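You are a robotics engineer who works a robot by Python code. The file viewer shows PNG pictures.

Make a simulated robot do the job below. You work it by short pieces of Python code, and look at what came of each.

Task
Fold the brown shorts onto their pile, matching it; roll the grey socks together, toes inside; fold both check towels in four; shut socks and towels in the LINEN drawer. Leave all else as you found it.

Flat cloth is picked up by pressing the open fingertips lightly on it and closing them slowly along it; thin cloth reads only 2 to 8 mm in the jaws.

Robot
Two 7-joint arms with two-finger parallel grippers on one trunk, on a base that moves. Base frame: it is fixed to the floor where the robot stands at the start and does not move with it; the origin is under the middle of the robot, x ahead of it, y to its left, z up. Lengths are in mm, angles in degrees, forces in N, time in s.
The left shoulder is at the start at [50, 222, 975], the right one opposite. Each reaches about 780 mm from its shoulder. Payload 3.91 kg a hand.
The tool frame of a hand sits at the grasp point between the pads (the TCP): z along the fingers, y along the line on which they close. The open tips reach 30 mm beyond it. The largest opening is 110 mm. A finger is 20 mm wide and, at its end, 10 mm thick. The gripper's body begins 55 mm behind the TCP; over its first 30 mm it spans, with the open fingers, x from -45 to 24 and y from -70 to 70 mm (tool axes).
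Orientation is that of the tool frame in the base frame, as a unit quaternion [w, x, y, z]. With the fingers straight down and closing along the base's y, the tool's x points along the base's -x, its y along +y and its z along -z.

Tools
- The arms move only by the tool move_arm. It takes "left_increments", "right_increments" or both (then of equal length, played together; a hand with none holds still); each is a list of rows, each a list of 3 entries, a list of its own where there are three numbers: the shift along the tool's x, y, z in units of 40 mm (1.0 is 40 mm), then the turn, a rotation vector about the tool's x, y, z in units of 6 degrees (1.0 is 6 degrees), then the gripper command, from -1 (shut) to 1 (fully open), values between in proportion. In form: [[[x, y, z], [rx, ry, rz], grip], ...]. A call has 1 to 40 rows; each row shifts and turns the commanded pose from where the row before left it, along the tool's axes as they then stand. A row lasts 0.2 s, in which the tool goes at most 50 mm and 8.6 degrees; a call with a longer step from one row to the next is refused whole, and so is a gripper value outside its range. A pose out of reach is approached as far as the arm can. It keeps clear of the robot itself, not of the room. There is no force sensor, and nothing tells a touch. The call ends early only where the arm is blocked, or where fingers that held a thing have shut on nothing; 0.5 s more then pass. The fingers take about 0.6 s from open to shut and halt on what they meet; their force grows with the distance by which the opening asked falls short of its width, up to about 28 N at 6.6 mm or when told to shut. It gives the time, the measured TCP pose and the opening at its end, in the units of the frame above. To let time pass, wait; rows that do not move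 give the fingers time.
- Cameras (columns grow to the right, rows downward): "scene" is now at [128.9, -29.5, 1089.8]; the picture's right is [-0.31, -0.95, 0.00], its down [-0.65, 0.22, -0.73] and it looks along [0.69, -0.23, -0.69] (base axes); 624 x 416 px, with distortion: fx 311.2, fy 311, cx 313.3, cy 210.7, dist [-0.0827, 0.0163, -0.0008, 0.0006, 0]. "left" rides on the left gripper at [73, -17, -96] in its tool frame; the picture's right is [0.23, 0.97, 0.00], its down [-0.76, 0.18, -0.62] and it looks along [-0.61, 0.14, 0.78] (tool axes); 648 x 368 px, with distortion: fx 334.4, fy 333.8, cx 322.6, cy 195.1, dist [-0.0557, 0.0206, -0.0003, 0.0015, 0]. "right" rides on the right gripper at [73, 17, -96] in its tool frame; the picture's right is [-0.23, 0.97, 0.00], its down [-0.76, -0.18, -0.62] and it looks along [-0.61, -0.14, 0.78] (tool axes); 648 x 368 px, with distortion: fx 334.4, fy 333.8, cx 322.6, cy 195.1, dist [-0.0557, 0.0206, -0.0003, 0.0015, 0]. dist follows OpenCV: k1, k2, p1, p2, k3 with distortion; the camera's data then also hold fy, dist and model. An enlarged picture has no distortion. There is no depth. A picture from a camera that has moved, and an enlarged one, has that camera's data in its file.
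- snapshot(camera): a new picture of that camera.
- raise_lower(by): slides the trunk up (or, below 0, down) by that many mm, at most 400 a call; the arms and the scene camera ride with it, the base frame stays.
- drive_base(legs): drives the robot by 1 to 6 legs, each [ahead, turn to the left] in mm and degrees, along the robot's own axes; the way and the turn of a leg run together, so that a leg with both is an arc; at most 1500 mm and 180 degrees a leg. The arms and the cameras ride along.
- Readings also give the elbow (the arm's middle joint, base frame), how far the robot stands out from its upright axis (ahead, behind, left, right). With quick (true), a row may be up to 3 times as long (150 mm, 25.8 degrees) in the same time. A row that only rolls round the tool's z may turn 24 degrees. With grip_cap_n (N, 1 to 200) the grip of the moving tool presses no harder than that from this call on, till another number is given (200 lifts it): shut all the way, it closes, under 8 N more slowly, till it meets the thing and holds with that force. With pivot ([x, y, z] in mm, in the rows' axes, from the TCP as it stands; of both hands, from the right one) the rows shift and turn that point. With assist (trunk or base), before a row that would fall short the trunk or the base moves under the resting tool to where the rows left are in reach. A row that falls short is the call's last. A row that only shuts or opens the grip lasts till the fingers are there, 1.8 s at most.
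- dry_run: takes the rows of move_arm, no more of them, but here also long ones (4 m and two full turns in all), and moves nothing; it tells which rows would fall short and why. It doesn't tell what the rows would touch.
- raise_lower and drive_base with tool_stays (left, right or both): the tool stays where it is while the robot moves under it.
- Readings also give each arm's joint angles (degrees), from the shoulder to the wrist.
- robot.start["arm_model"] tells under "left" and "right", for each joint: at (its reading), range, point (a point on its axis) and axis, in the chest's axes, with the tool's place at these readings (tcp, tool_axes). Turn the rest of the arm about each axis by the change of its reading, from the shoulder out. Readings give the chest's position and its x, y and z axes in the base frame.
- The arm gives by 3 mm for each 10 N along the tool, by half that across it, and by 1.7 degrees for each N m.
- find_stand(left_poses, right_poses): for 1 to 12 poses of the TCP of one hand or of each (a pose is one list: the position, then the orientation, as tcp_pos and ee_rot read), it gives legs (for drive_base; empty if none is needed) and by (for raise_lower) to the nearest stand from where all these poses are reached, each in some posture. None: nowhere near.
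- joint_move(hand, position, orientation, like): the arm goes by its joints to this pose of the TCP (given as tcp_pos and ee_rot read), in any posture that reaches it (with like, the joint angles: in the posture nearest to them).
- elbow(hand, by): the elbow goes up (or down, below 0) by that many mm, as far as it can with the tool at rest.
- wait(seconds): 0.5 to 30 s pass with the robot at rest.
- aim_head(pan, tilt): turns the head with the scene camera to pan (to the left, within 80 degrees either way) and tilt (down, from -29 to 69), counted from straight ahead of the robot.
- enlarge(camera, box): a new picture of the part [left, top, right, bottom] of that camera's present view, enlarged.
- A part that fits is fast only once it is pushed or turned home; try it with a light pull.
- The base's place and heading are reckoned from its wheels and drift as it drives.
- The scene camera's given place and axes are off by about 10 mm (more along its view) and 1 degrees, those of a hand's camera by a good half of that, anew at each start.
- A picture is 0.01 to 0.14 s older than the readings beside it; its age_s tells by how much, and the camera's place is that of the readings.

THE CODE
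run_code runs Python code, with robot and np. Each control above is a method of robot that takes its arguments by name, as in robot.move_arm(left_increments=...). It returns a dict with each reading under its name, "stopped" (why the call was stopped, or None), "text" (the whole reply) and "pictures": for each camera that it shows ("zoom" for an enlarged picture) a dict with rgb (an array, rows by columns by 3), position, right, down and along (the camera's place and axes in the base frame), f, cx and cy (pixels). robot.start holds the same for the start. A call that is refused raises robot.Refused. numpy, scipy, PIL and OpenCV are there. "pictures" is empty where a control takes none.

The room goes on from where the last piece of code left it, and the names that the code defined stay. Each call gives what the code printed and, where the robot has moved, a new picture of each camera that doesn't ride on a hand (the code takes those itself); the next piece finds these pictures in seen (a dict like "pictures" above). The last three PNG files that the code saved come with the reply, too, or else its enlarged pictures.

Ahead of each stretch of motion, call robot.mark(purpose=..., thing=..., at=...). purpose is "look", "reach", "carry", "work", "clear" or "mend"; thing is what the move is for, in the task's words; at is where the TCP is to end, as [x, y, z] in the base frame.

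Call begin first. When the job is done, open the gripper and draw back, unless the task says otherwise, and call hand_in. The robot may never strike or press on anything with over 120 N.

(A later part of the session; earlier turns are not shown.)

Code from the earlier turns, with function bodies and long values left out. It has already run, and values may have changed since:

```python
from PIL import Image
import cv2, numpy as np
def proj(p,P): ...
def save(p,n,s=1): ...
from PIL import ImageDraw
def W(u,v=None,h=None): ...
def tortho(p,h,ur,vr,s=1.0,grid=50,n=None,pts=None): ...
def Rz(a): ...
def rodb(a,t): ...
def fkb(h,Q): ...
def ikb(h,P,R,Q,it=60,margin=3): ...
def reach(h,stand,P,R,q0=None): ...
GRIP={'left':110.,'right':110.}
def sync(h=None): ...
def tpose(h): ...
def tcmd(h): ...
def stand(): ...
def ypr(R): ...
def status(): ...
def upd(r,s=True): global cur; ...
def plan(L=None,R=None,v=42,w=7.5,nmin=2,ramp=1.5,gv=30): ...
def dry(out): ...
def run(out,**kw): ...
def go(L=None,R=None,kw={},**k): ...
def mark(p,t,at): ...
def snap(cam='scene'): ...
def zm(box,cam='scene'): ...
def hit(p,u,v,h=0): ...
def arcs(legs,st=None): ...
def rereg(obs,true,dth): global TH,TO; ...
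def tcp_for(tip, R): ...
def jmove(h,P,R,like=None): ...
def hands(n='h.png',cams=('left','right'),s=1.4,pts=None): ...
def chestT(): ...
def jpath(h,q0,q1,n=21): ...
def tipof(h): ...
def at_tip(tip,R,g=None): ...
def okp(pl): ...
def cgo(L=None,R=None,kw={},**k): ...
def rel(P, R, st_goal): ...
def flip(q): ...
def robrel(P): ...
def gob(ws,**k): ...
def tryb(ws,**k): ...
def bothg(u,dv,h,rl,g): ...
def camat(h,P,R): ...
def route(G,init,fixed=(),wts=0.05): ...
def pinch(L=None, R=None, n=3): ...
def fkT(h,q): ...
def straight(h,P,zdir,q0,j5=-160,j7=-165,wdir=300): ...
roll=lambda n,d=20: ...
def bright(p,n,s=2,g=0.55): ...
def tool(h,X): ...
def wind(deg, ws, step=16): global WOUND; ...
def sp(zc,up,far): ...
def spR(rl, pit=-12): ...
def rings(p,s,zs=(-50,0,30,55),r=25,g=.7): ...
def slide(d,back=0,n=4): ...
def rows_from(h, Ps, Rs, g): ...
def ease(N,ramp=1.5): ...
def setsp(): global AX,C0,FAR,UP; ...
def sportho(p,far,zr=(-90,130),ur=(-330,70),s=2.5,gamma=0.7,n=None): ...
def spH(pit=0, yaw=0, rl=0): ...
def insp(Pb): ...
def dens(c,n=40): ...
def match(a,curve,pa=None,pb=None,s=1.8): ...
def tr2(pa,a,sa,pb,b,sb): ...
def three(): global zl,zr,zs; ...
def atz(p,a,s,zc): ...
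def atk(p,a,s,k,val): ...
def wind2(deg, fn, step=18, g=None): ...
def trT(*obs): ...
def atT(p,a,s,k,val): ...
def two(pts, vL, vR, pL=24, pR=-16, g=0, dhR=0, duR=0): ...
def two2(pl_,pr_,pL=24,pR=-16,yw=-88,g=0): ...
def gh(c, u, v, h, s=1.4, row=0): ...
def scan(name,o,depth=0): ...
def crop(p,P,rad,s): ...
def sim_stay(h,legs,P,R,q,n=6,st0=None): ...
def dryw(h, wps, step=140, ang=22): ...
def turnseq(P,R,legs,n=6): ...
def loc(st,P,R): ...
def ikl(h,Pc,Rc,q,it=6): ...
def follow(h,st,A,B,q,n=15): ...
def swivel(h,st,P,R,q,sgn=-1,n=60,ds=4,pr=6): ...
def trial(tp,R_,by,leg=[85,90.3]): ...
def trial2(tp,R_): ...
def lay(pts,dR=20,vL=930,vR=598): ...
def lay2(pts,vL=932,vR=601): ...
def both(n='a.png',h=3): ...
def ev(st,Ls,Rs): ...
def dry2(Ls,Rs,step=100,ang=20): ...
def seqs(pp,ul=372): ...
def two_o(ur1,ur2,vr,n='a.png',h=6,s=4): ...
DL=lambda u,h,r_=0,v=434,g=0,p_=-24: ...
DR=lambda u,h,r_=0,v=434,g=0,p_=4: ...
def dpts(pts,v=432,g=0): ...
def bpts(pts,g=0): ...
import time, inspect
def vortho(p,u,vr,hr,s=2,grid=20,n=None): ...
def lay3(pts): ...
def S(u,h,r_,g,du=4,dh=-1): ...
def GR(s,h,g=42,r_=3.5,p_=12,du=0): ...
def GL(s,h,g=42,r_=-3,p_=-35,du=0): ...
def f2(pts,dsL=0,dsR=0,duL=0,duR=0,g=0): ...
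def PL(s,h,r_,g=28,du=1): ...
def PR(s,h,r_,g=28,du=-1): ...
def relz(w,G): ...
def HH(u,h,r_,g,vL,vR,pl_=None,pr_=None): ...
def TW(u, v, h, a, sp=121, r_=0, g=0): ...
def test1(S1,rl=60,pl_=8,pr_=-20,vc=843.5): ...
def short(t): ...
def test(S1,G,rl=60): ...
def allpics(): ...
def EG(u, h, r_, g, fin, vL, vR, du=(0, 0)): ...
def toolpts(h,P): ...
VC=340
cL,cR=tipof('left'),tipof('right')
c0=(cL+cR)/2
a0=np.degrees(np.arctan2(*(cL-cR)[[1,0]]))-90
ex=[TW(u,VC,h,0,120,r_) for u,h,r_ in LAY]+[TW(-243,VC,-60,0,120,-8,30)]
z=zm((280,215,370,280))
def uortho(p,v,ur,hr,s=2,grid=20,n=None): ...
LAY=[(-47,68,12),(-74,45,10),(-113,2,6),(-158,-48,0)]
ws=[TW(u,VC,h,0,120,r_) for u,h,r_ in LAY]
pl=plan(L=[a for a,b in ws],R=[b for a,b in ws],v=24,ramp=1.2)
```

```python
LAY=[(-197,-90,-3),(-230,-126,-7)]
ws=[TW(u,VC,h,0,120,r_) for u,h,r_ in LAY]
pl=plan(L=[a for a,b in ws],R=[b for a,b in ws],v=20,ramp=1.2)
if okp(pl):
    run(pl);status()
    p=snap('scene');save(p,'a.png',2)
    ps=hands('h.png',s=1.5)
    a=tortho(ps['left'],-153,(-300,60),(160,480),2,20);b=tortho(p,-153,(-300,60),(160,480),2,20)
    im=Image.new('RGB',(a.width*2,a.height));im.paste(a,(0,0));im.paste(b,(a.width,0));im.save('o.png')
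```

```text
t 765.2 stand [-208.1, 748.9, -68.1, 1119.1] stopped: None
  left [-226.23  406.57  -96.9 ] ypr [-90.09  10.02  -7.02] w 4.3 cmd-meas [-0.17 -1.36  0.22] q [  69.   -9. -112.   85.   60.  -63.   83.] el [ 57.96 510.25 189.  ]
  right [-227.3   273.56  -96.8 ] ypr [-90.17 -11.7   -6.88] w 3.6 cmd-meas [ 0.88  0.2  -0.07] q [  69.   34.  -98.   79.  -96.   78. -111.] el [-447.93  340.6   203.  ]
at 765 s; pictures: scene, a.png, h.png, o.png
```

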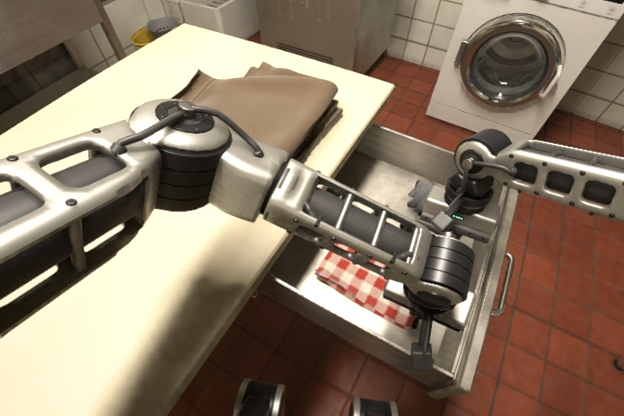

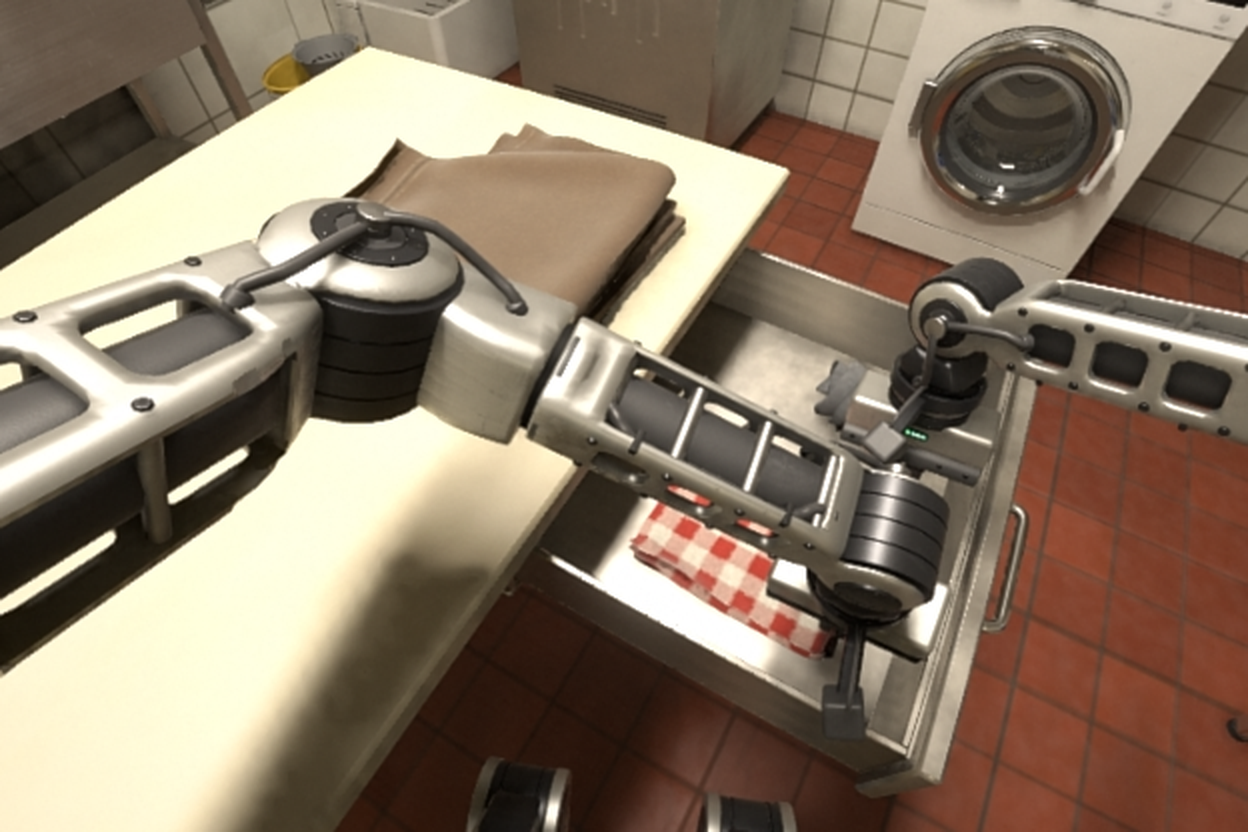

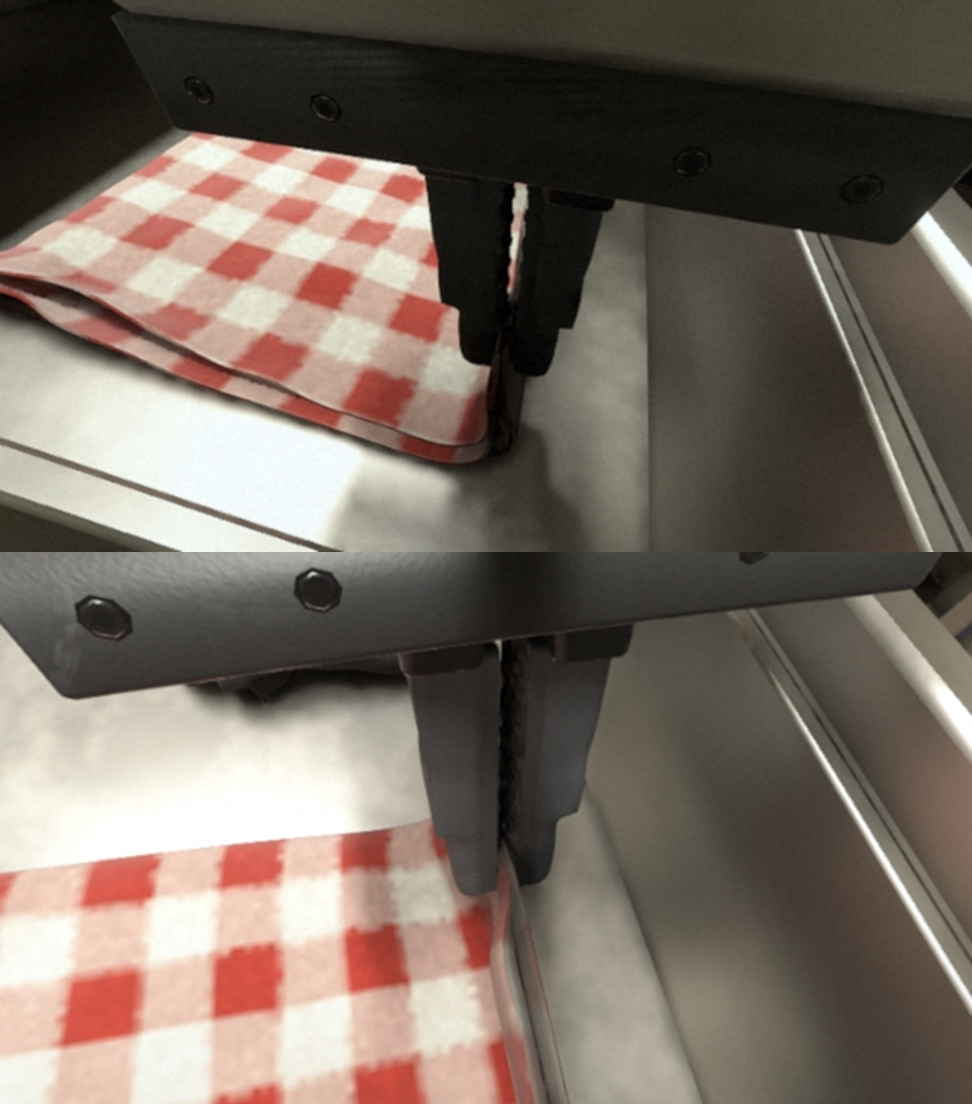

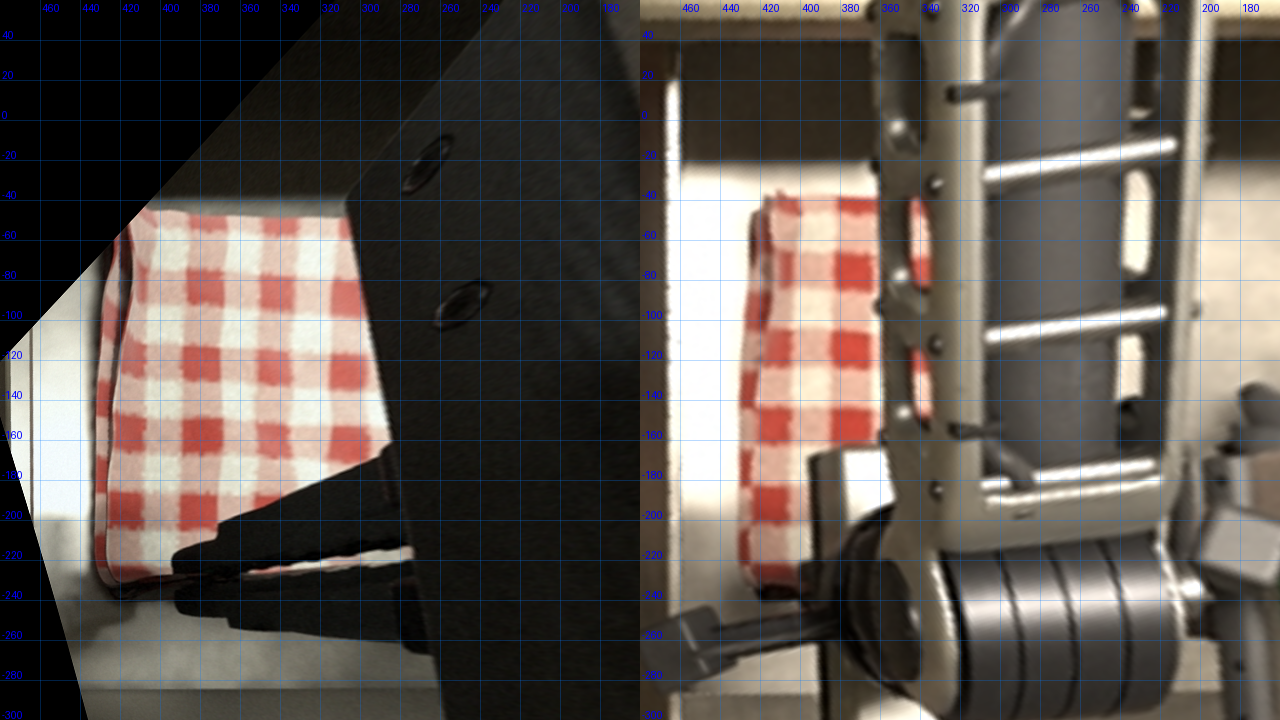

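```python
ws=[TW(-235,VC,-126,0,120,-7,24),TW(-248,VC,-118,0,120,-7,28),TW(-250,VC,-98,0,120,-6,28),TW(-240,VC,-50,0,120,-3,28)]
pl=plan(L=[a for a,b in ws],R=[b for a,b in ws],v=[10,10,14,24],gv=12,ramp=0.8)
if okp(pl):
    mark('clear','red check towel',(-240,VC,-20))
    run(pl,grip_cap_n=200);status()
    p=snap('scene');save(p,'a.png',2)
    ps=hands('h.png',s=1.5)
    a=tortho(ps['left'],-153,(-300,60),(160,480),2,20);b=tortho(ps['right'],-153,(-300,60),(60,380),2,20)
    im=Image.new('RGB',(a.width*2,a.height));im.paste(a,(0,0));im.paste(b,(a.width,0));im.save('o.png')
```

```text
t 767.5 stand [-208.1, 748.9, -68.1, 1118.8] stopped: None
  left [-238.04  406.67  -20.  ] ypr [-90.03   9.8   -2.96] w 29.0 cmd-meas [-0.42 -1.46 -0.5 ] q [  78.  -12. -105.   90.   68.  -74.   85.] el [ 47.48 495.14 232.  ]
  right [-238.67  274.05  -19.9 ] ypr [-90.04 -12.03  -3.13] w 28.7 cmd-meas [ 0.2  -0.28 -0.8 ] q [  75.   43.  -94.   91.  -91.   83. -110.] el [-487.56  340.56  238.  ]
at 767 s; pictures: scene, a.png, h.png, o.png
```

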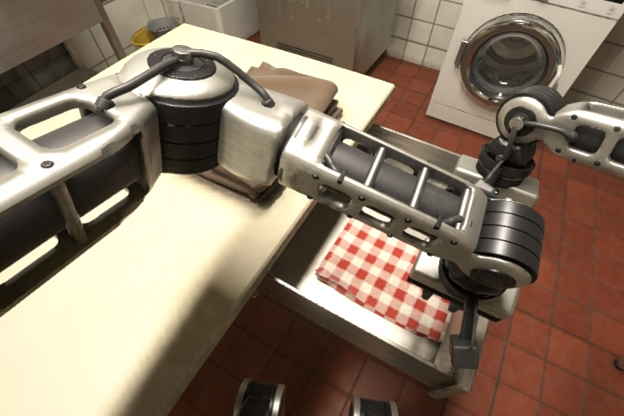

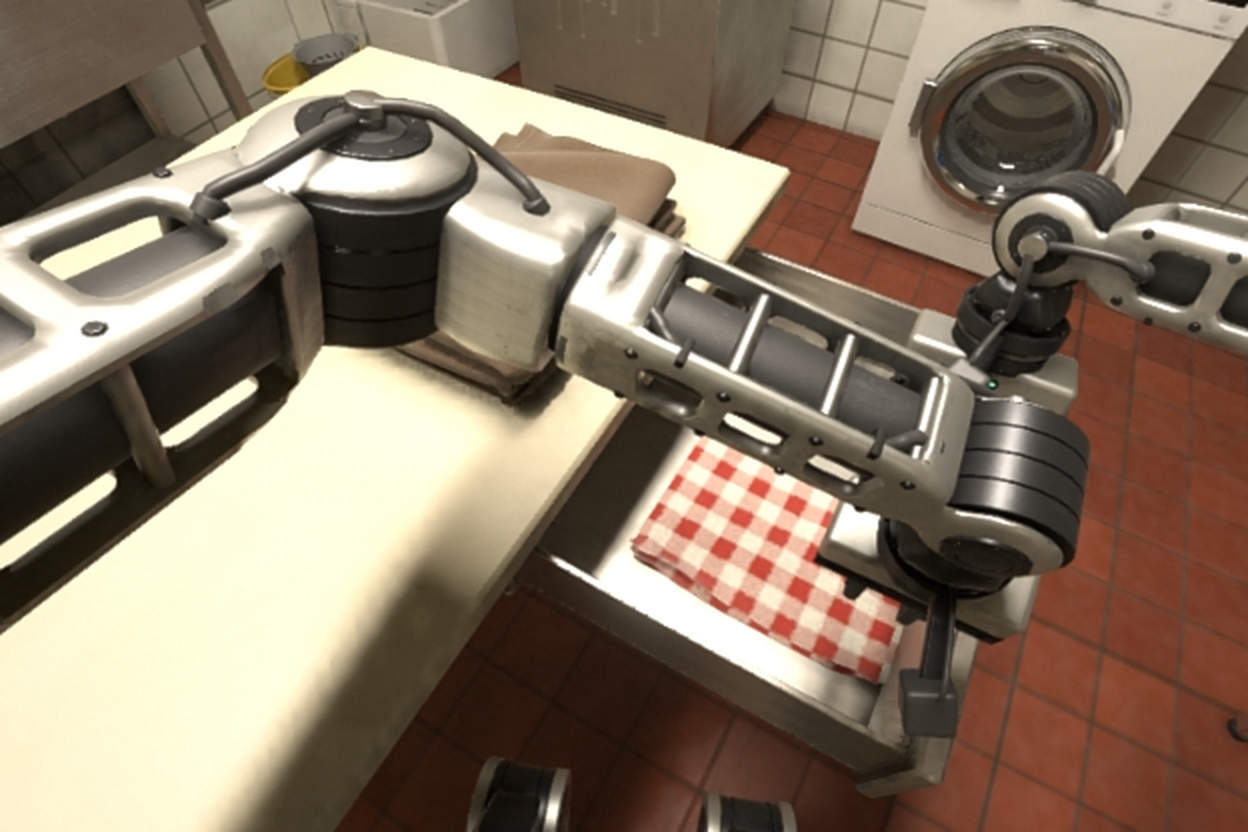

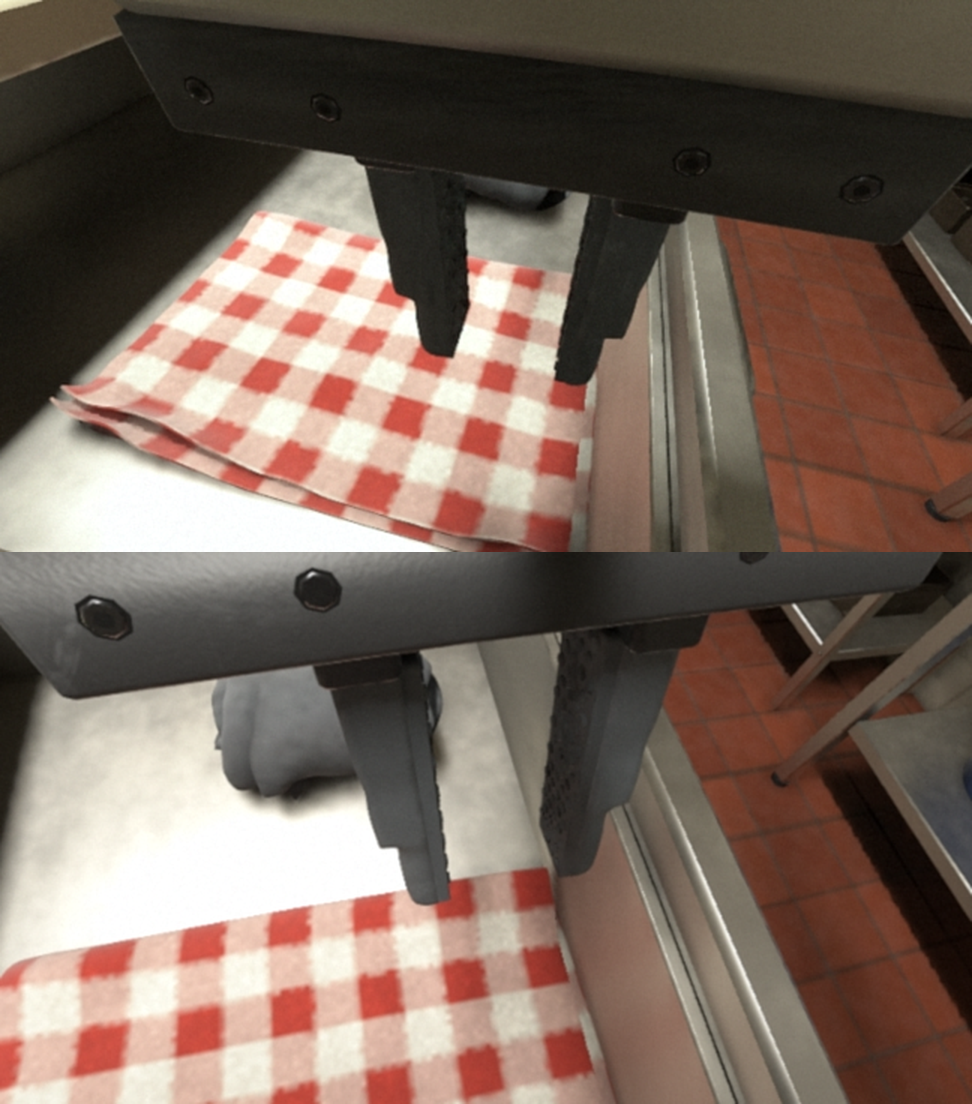

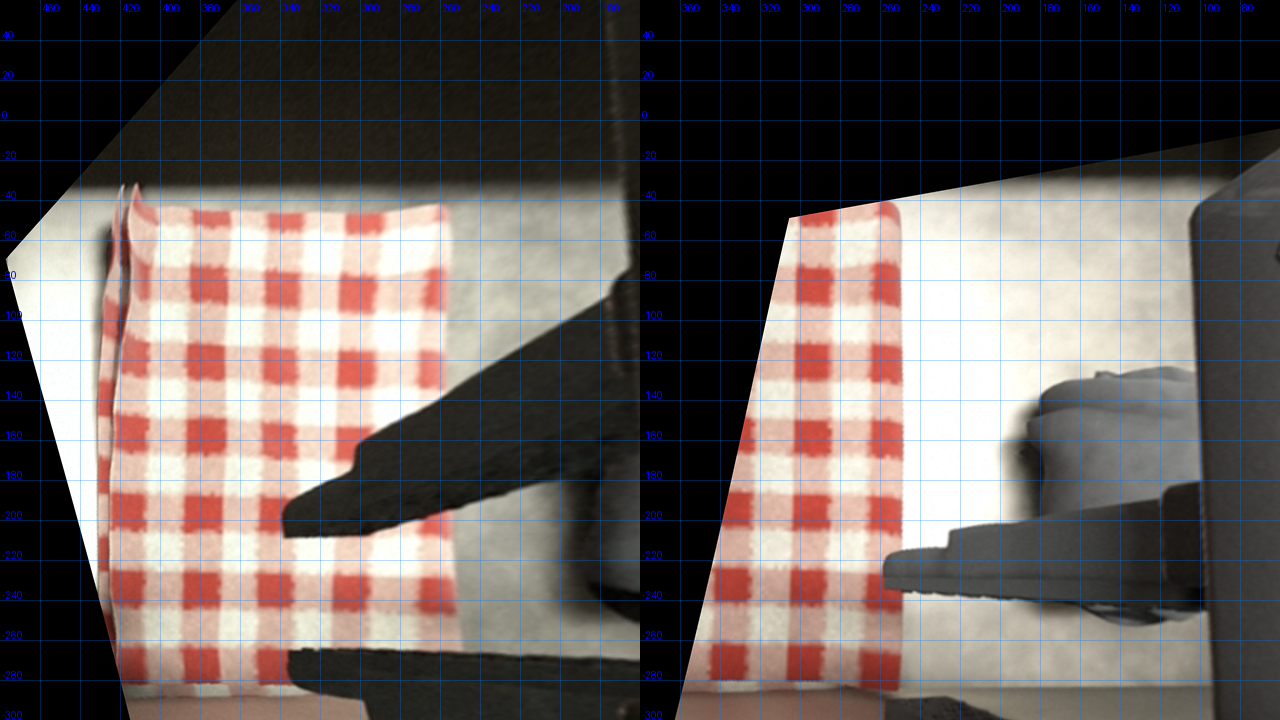

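```python
SP_=(-435,1005,0,stand()[3])
a,b=TW(90,1105,110,-10.5,120,22,6)
a,b=relz(a,SP_),relz(b,SP_);print(a[0].round(),b[0].round(),ypr(a[1]))
ws=[TW(-200,338,50,-12,120,3,20),TW(-80,325,108,-45,120,12,10),(a,b)]
pl=plan(L=[x for x,y in ws],R=[y for x,y in ws],v=42)
if okp(pl):
    mark('reach','purple check towel',(90,1105,138))
    run(pl)
    legs=route(np.array(SP_[:3])+[8,-5,0],[[-145,0],[-221,68]],fixed=[(0,1)])
    r=robot.drive_base(legs=legs);upd(r,True);status()
    p=snap('scene');save(p,'a.png',2)
    ps=hands('h.png',s=1.5)
    a=tortho(p,0,(-60,420),(700,1460),1.2,50,n='o.png')
```

```text
[142. 323. 137.] [ 13. 297. 137.] [-168.6   10.    22. ]
[[-152.5, 0.0], [-207.7, 68.1]] [array([-265.,  890.,  -68.]), array([-427., 1000.,    0.])]
t 775.2 stand [-430.7, 1005.3, -0.4, 1118.2] stopped: None
  left [  94.63 1168.96  137.9 ] ypr [-100.73   10.08   22.08] w 5.9 cmd-meas [0. 0. 0.] q [ 95.  47. -94.  99.  86. -66. -49.] el [-161.04 1429.96  315.  ]
  right [  72.03 1039.28  136.9 ] ypr [-100.8   -12.06   22.13] w 6.3 cmd-meas [0. 0. 0.] q [  91.   12.  -90.   90. -110.   78.   -2.] el [-85.52 736.34 305.  ]
at 775 s; pictures: scene, a.png, h.png, o.png
```

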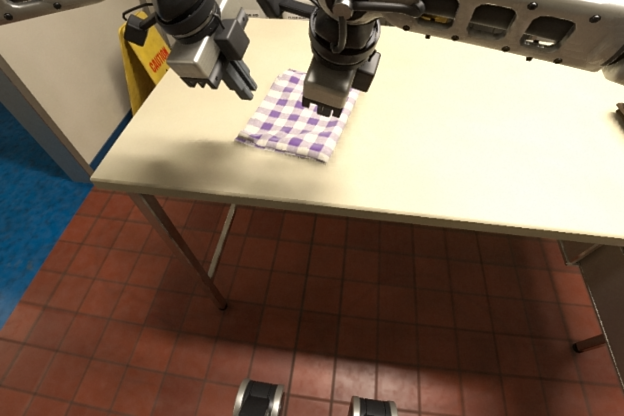

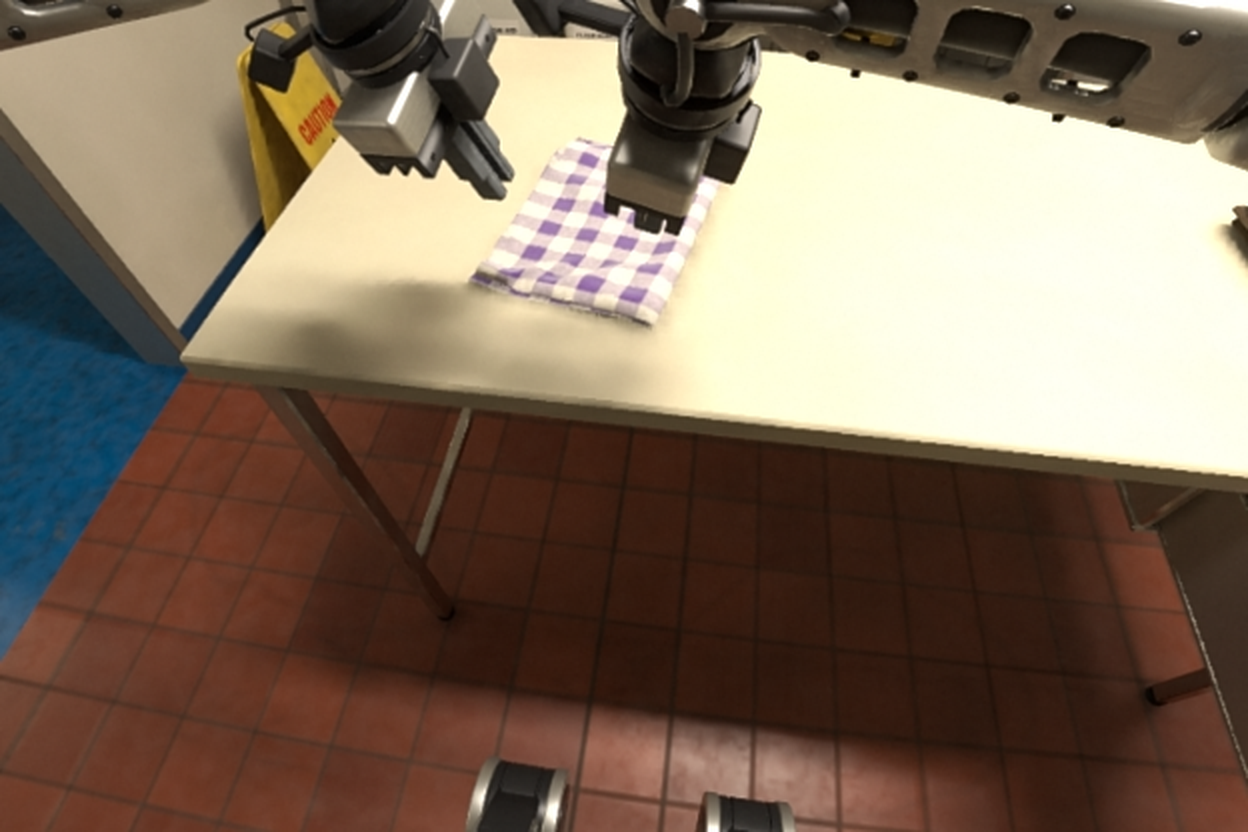

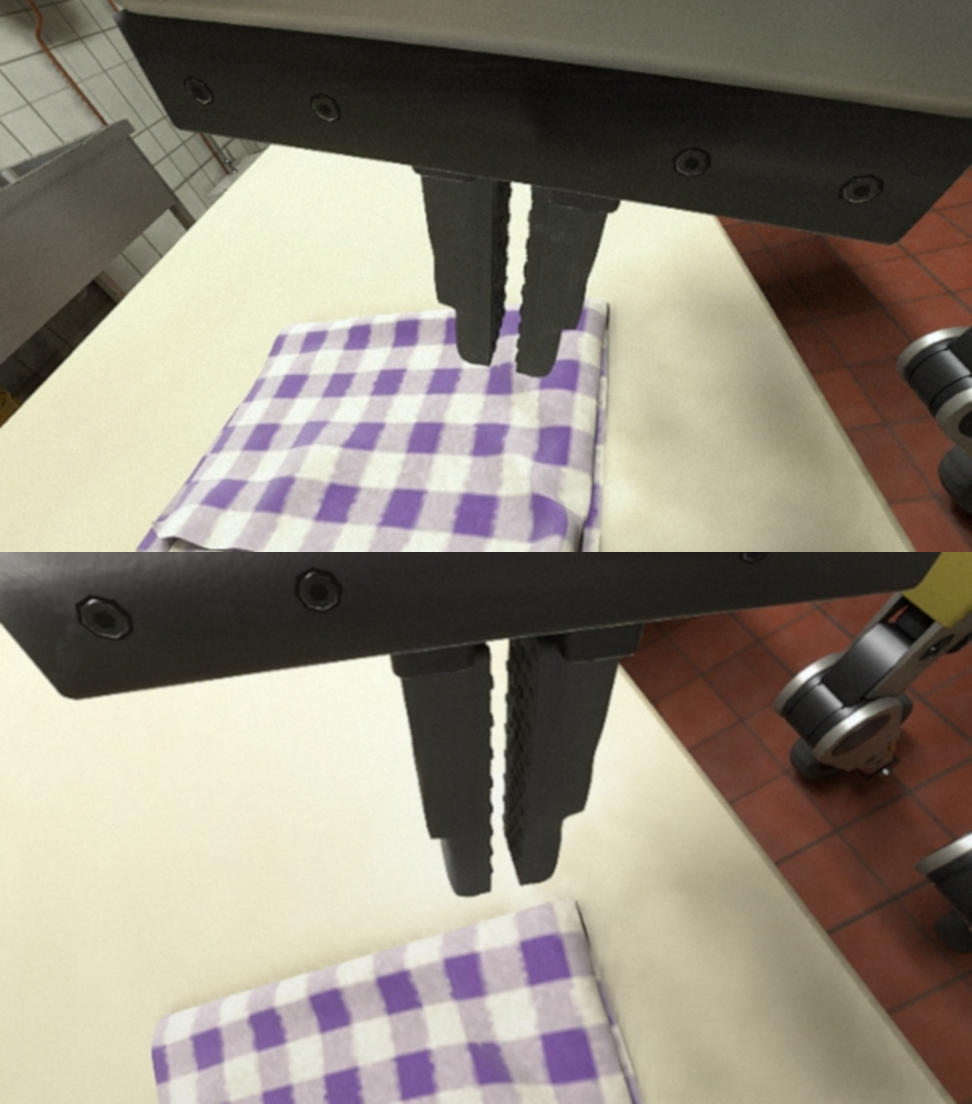

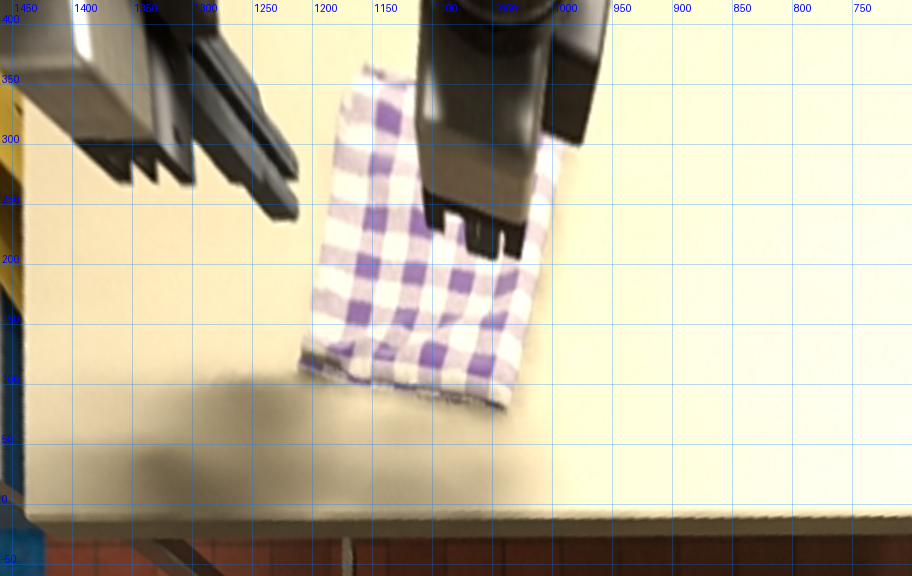

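```python
z=zm((225,110,345,175));save(z,'z.png',1.9)
zl=zm((215,0,560,195),'left');Image.fromarray(zl['rgb'][::-1,::-1]).resize((1296,int(zl['rgb'].shape[0]*2)),Image.LANCZOS).save('z2.png')
a=tortho(ps['left'],2,(-30,390),(940,1240),2.2,20);b=tortho(ps['right'],2,(-30,390),(900,1200),2.2,20)
im=Image.new('RGB',(a.width*2,a.height));im.paste(a,(0,0));im.paste(b,(a.width,0));im.save('o.png')
```

```text
at 775 s; pictures: z.png, z2.png, o.png
```

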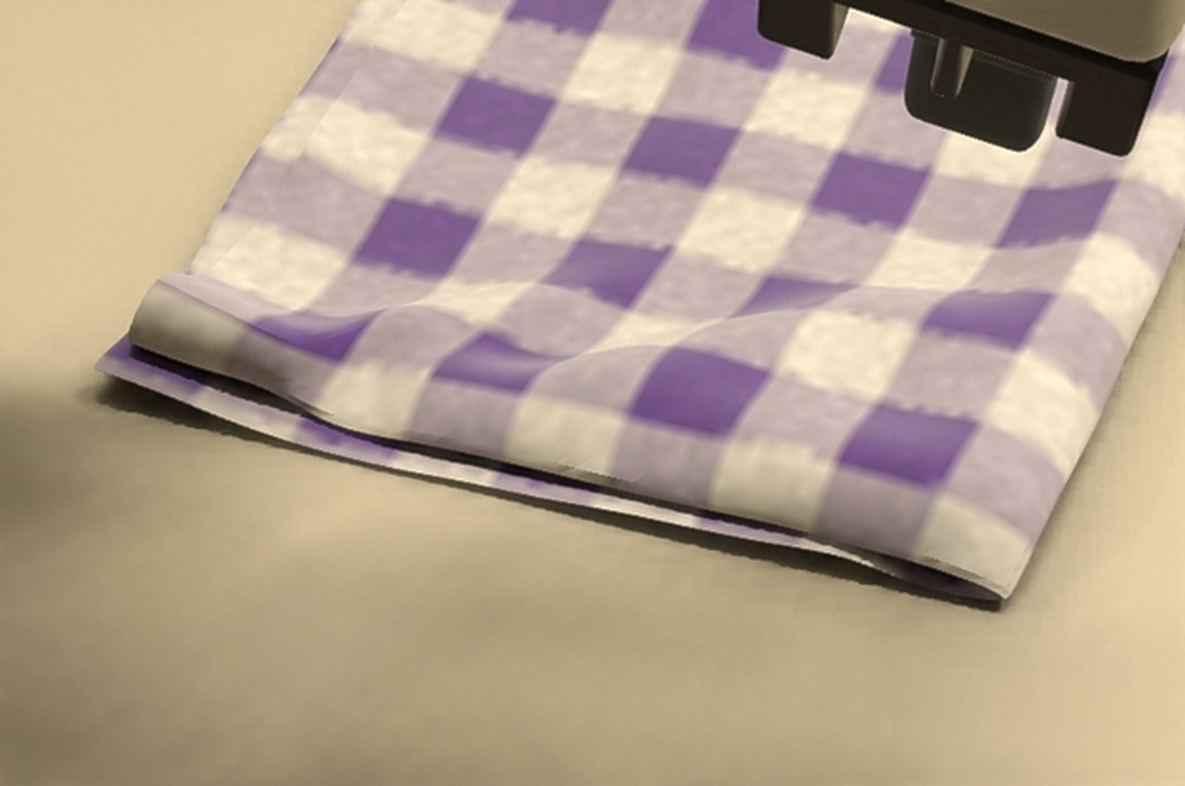

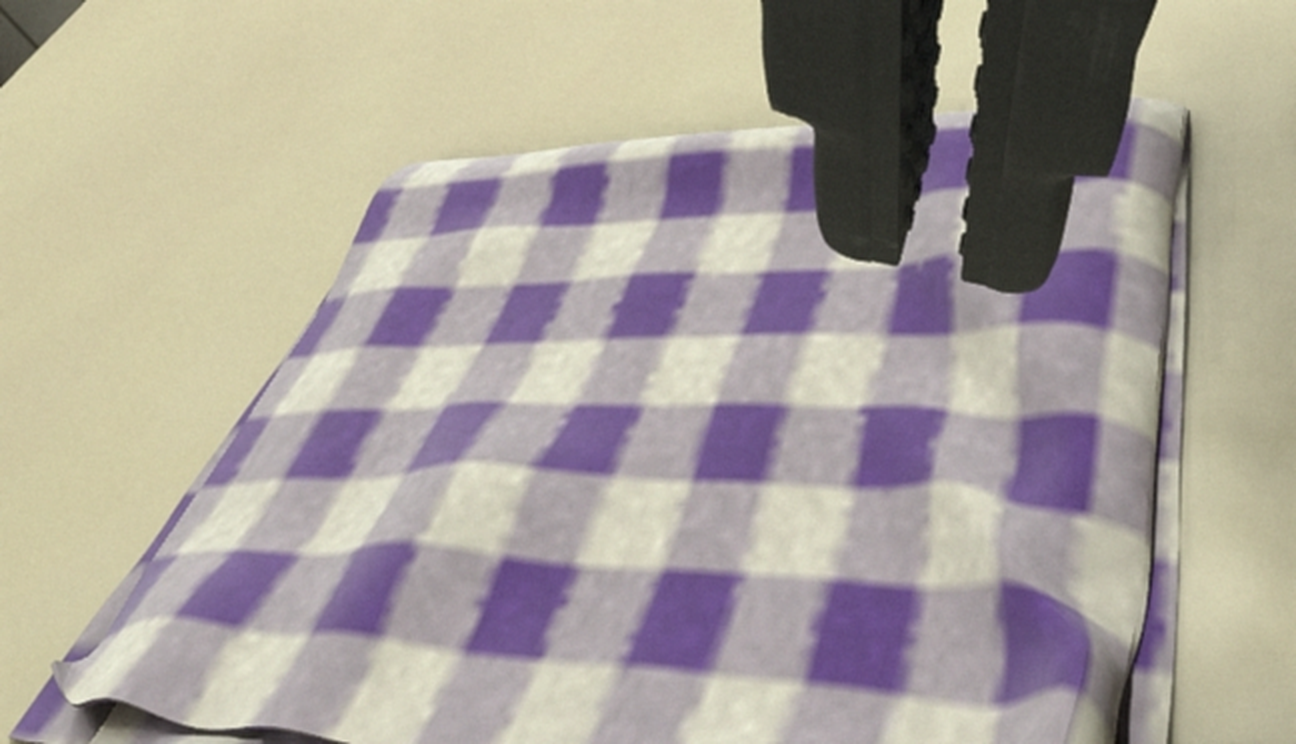

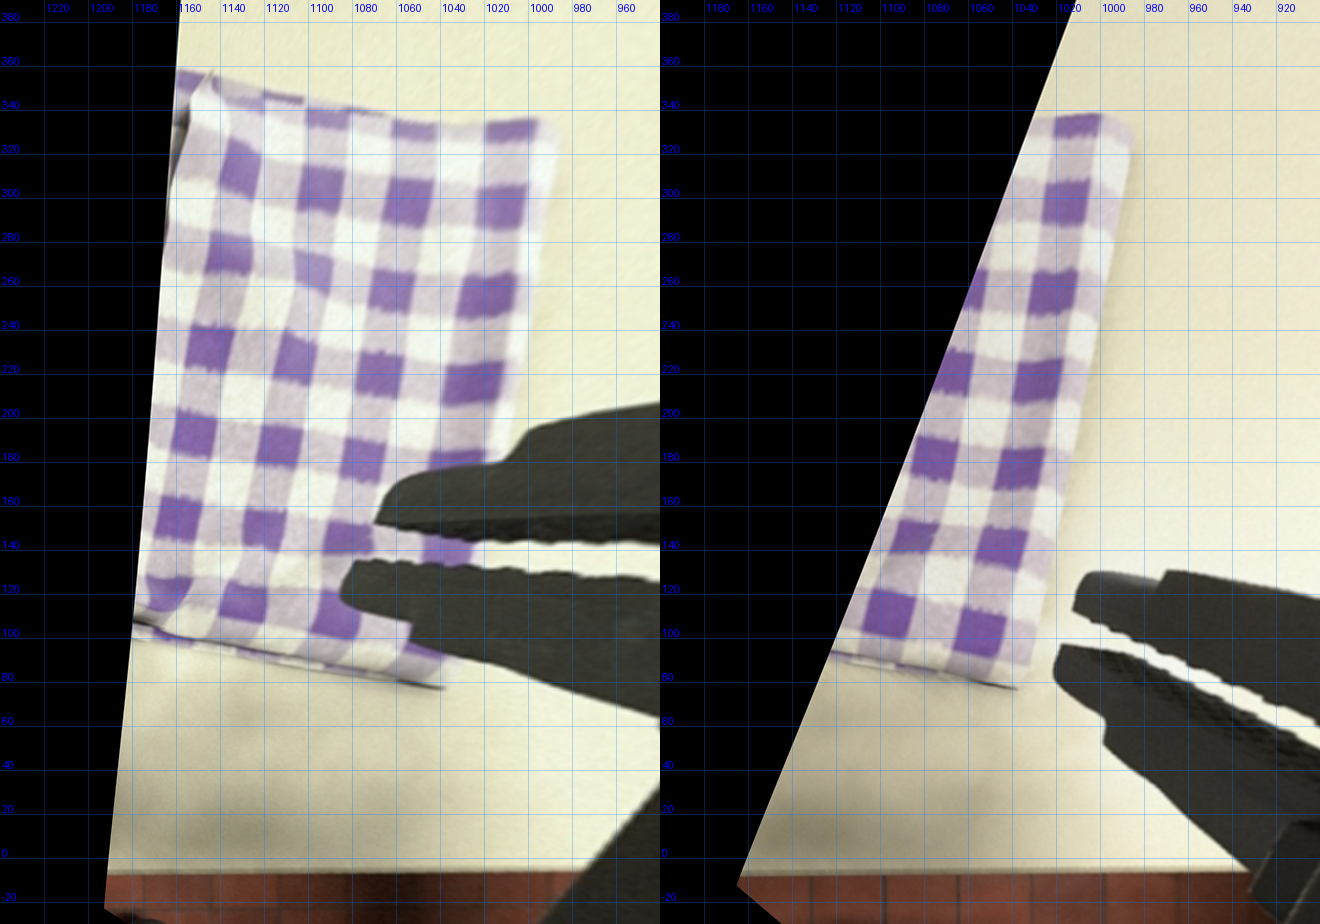

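```python
ws=[TW(140,1114,45,-8.8,120,25,3),TW(146,1115,11.5,-8.8,120,25,3)]
dr=[TW(80,1107,11.5,-3,120,25,3),TW(40,1103,11.5,0,120,25,3),TW(11,1102,11.5,0,120,25,3)]
vL,vR=1162,1042
ex=[EG(3,30,25,8,-1,vL,vR),EG(-30,33,30,28,-1,vL,vR),EG(-58,15,38,46,-1,vL,vR),EG(-58,-14,45,56,-1,vL,vR),EG(-18,-26,50,58,-1,vL,vR),EG(-13,8,50,0,-1,vL,vR),HH(60,225,24,0,vL,vR),HH(35,315,12,0,vL,vR)]
al=ws+dr+ex
print(short(dry(plan(L=[a for a,b in al],R=[b for a,b in al],v=40,w=8))['text']))
pl=plan(L=[a for a,b in ws],R=[b for a,b in ws],v=[26,14])
if okp(pl):
    mark('reach','purple check towel',(146,1115,38))
    run(pl);print(tipof('left'),tipof('right'))
    pl=plan(L=[a for a,b in dr],R=[b for a,b in dr],v=18)
    if okp(pl):
        mark('carry','purple check towel',(0,1102,38))
        run(pl)
    status();print(tipof('left'),tipof('right'))
    ps=hands('h.png',s=1.5)
    a=tortho(ps['left'],2,(-100,240),(1000,1220),2.6,20);b=tortho(ps['right'],2,(-100,240),(940,1160),2.6,20)
    im=Image.new('RGB',(a.width*2,a.height));im.paste(a,(0,0));im.paste(b,(a.width,0));im.save('o.png')
```

```text
every row is in reach
[ 154.77 1174.9    12.35] [ 136.39 1056.57   12.04]
t 779.8 stand [-430.9, 1005.3, -0.3, 1119.4] stopped: None
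  left [  -2.07 1167.65   38.7 ] ypr [-89.75  10.21  25.17] w 4.0 cmd-meas [ 0.59 -0.44 -0.42] q [  82.   55. -100.  124.   54.  -62.  -14.] el [-194.82 1459.43  269.  ]
  right [  -1.55 1035.94   38.1 ] ypr [-89.84 -12.12  25.33] w 3.0 cmd-meas [ 0.15 -0.18 -0.  ] q [  81.   17.  -99.  107. -128.   71.    5.] el [-94.22 711.4  252.  ]
[  10.51 1162.39   11.98] [  10.98 1042.28   11.59]
at 780 s; pictures: scene, h.png, o.png
```

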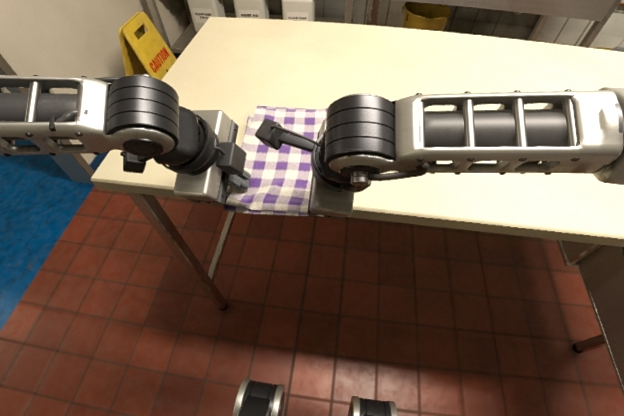

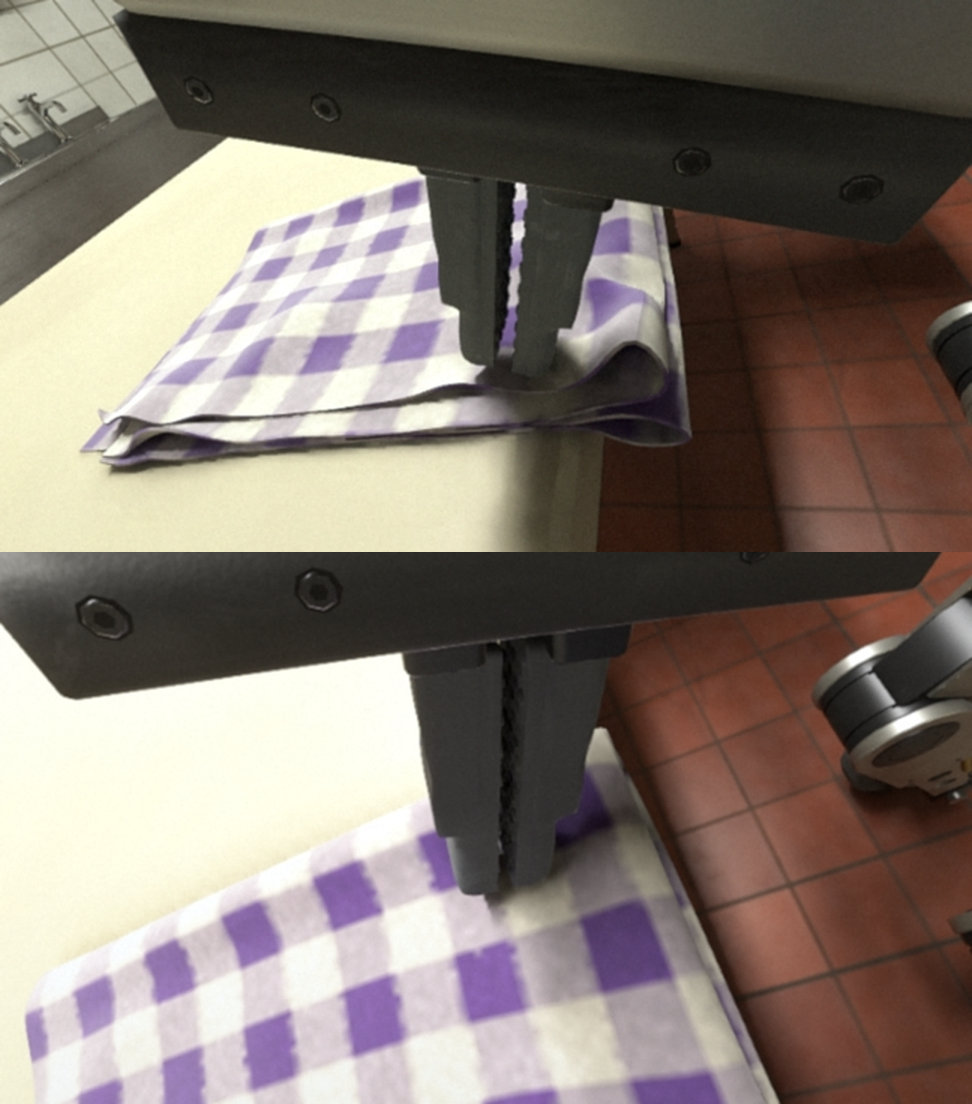

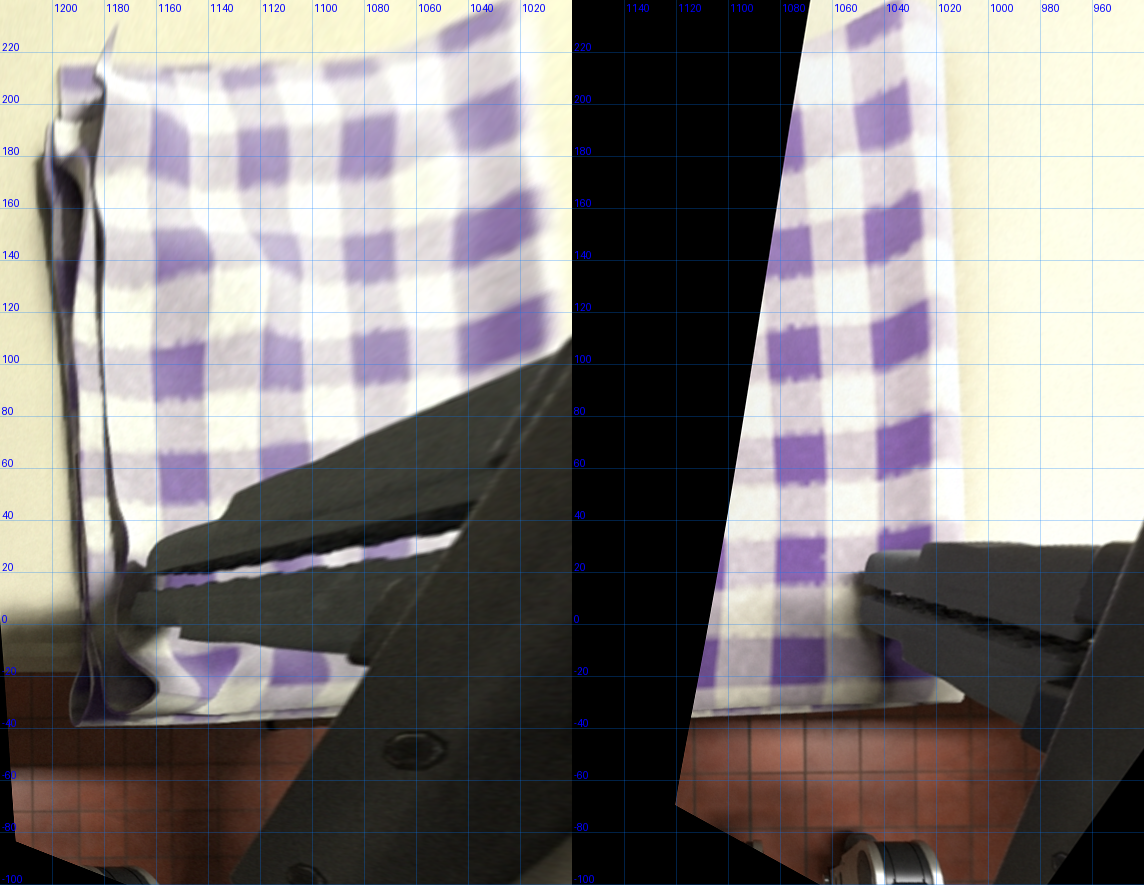

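```python
vL,vR=1162,1042
w0=(HH(8,11.5,25,3,vL,vR)[0],HH(2,11.5,25,3,vL,vR)[1])
ws=[w0,EG(5,30,25,8,-1,vL,vR,(0,-4)),EG(-26,42,30,28,-1,vL,vR),EG(-56,22,38,46,-1,vL,vR),EG(-58,-10,45,54,-1,vL,vR),EG(-42,-27,50,54,-1,vL,vR),EG(-18,-23,50,54,-1,vL,vR)]
pl=plan(L=[a for a,b in ws],R=[b for a,b in ws],v=[7,16,20,20,18,16,14],gv=14)
if okp(pl):
    mark('reach','purple check towel',(-24,1102,17))
    run(pl);status()
    ps=hands('h.png',s=1.5)
```

```text
t 783.4 stand [-430.9, 1005.3, -0.3, 1117.5] stopped: None
  left [ -23.61 1167.62   16.4 ] ypr [-90.38   9.61  50.1 ] w 52.8 cmd-meas [ 0.33 -0.41  0.27] q [  68.   58. -107.  134.    2.  -64.    8.] el [-219.94 1469.12  228.  ]
  right [ -23.61 1036.02   16.1 ] ypr [-90.28 -12.36  49.89] w 52.8 cmd-meas [ 0.49 -0.26  0.45] q [  82.   11. -117.  116. -162.   80.   30.] el [-88.55 741.89 248.  ]
at 783 s; pictures: scene, h.png
```

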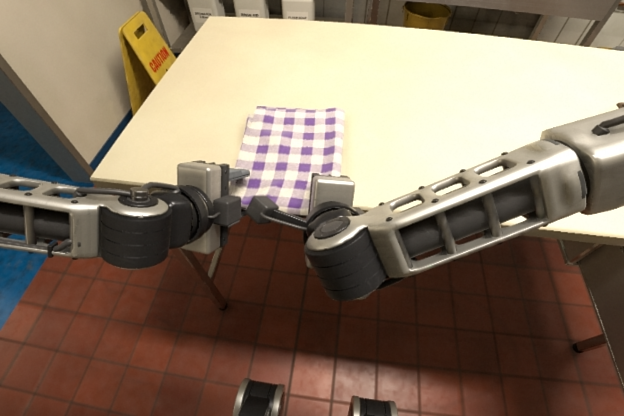

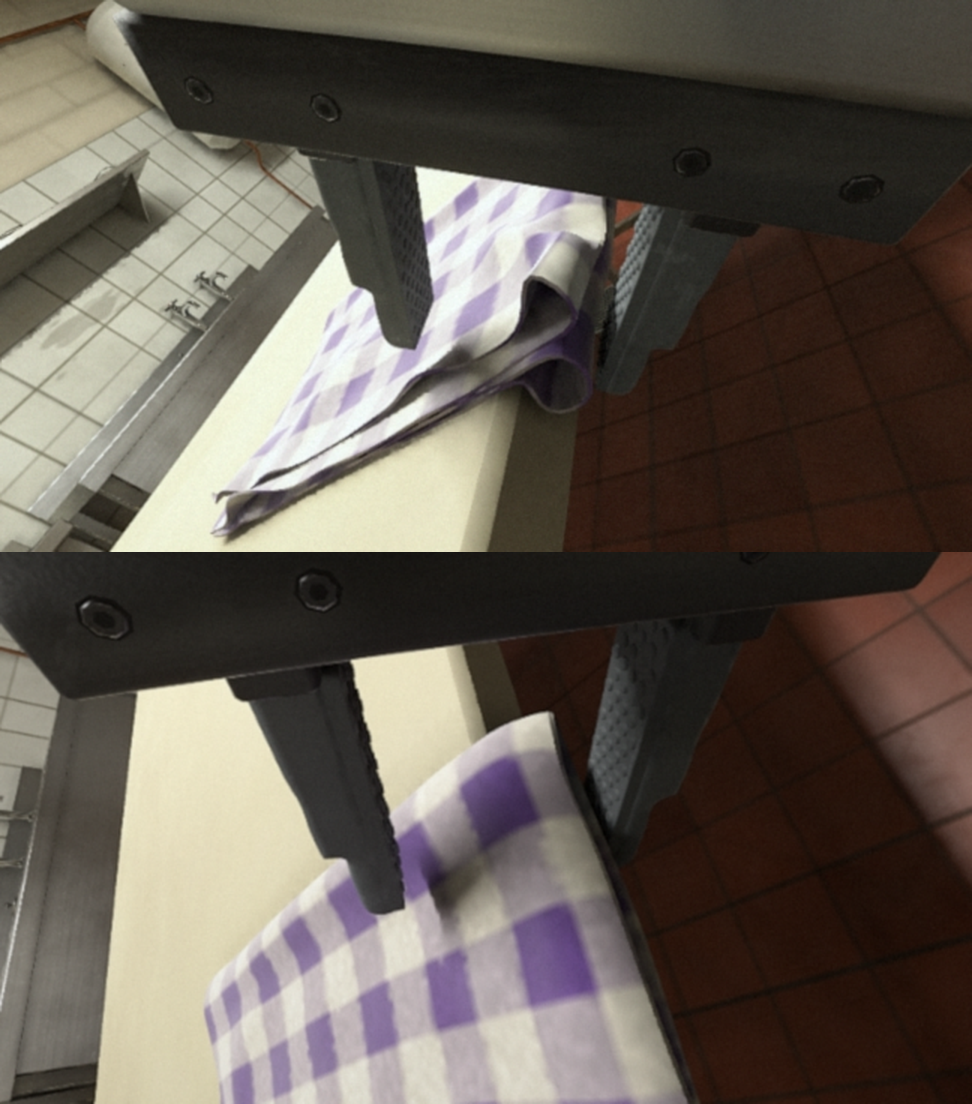

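```python
ws=[EG(-15.5,-8,50,36,-1,vL,vR),EG(-14,4,50,14,-1,vL,vR)]
pl=plan(L=[a for a,b in ws],R=[b for a,b in ws],v=10,gv=8,ramp=0.5)
if okp(pl):
    run(pl);status()
    ps=hands('h0.png',s=1.5)
    r=robot.move_arm(left_increments=[[[0,0,0],[0,0,0],-1]],right_increments=[[[0,0,0],[0,0,0],-1]],grip_cap_n=10);upd(r,False);GRIP['left']=GRIP['right']=0;status()
    for h,box,n in (('left',(250,70,390,190),'z.png'),('right',(250,100,380,220),'z2.png')):
        z=zm(box,h);s=2;im=Image.fromarray(z['rgb'][::-1,::-1]).resize((z['rgb'].shape[1]*s,z['rgb'].shape[0]*s),Image.LANCZOS);d=ImageDraw.Draw(im)
        for x,c in((10,'lime'),(-10,'cyan')):
            for zz in (30,20,10,0):
                q=proj(z,toolpts(h,[[x,0,zz]]))[0]*s;q=np.array(im.size)-q;d.ellipse([q[0]-4,q[1]-4,q[0]+4,q[1]+4],outline=c);d.text((q[0]+6,q[1]),str(30-zz),fill=c)
        im=Image.fromarray((255*(np.array(im)/255.)**0.55).astype(np.uint8));im.save(n)
```

```text
t 785.1 stand [-430.9, 1005.3, -0.3, 1117.5] stopped: None
  left [ -32.55 1167.63   28.8 ] ypr [-90.2    9.77  50.14] w 13.5 cmd-meas [ 0.42 -0.42 -0.45] q [  69.   60. -107.  137.    3.  -66.    8.] el [-223.6  1472.52  232.  ]
  right [ -32.92 1035.76   27.8 ] ypr [-90.09 -12.16  49.81] w 12.5 cmd-meas [ 0.94 -0.    0.42] q [  83.   11. -116.  119. -161.   83.   30.] el [-88.55 741.89 253.  ]
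t 785.7 stand [-430.9, 1005.3, -0.3, 1117.5] stopped: None
  left [ -32.46 1167.65   28.7 ] ypr [-90.2    9.77  50.14] w 12.2 cmd-meas [ 0.32 -0.44 -0.35] q [  69.   60. -107.  137.    3.  -66.    8.] el [-223.6  1472.52  232.  ]
  right [ -32.93 1035.86   27.7 ] ypr [-90.09 -12.16  49.81] w 11.9 cmd-meas [ 0.95 -0.1   0.52] q [  83.   11. -116.  119. -161.   83.   30.] el [-88.55 741.89 253.  ]
at 786 s; pictures: scene, h0.png, z.png, z2.png
```

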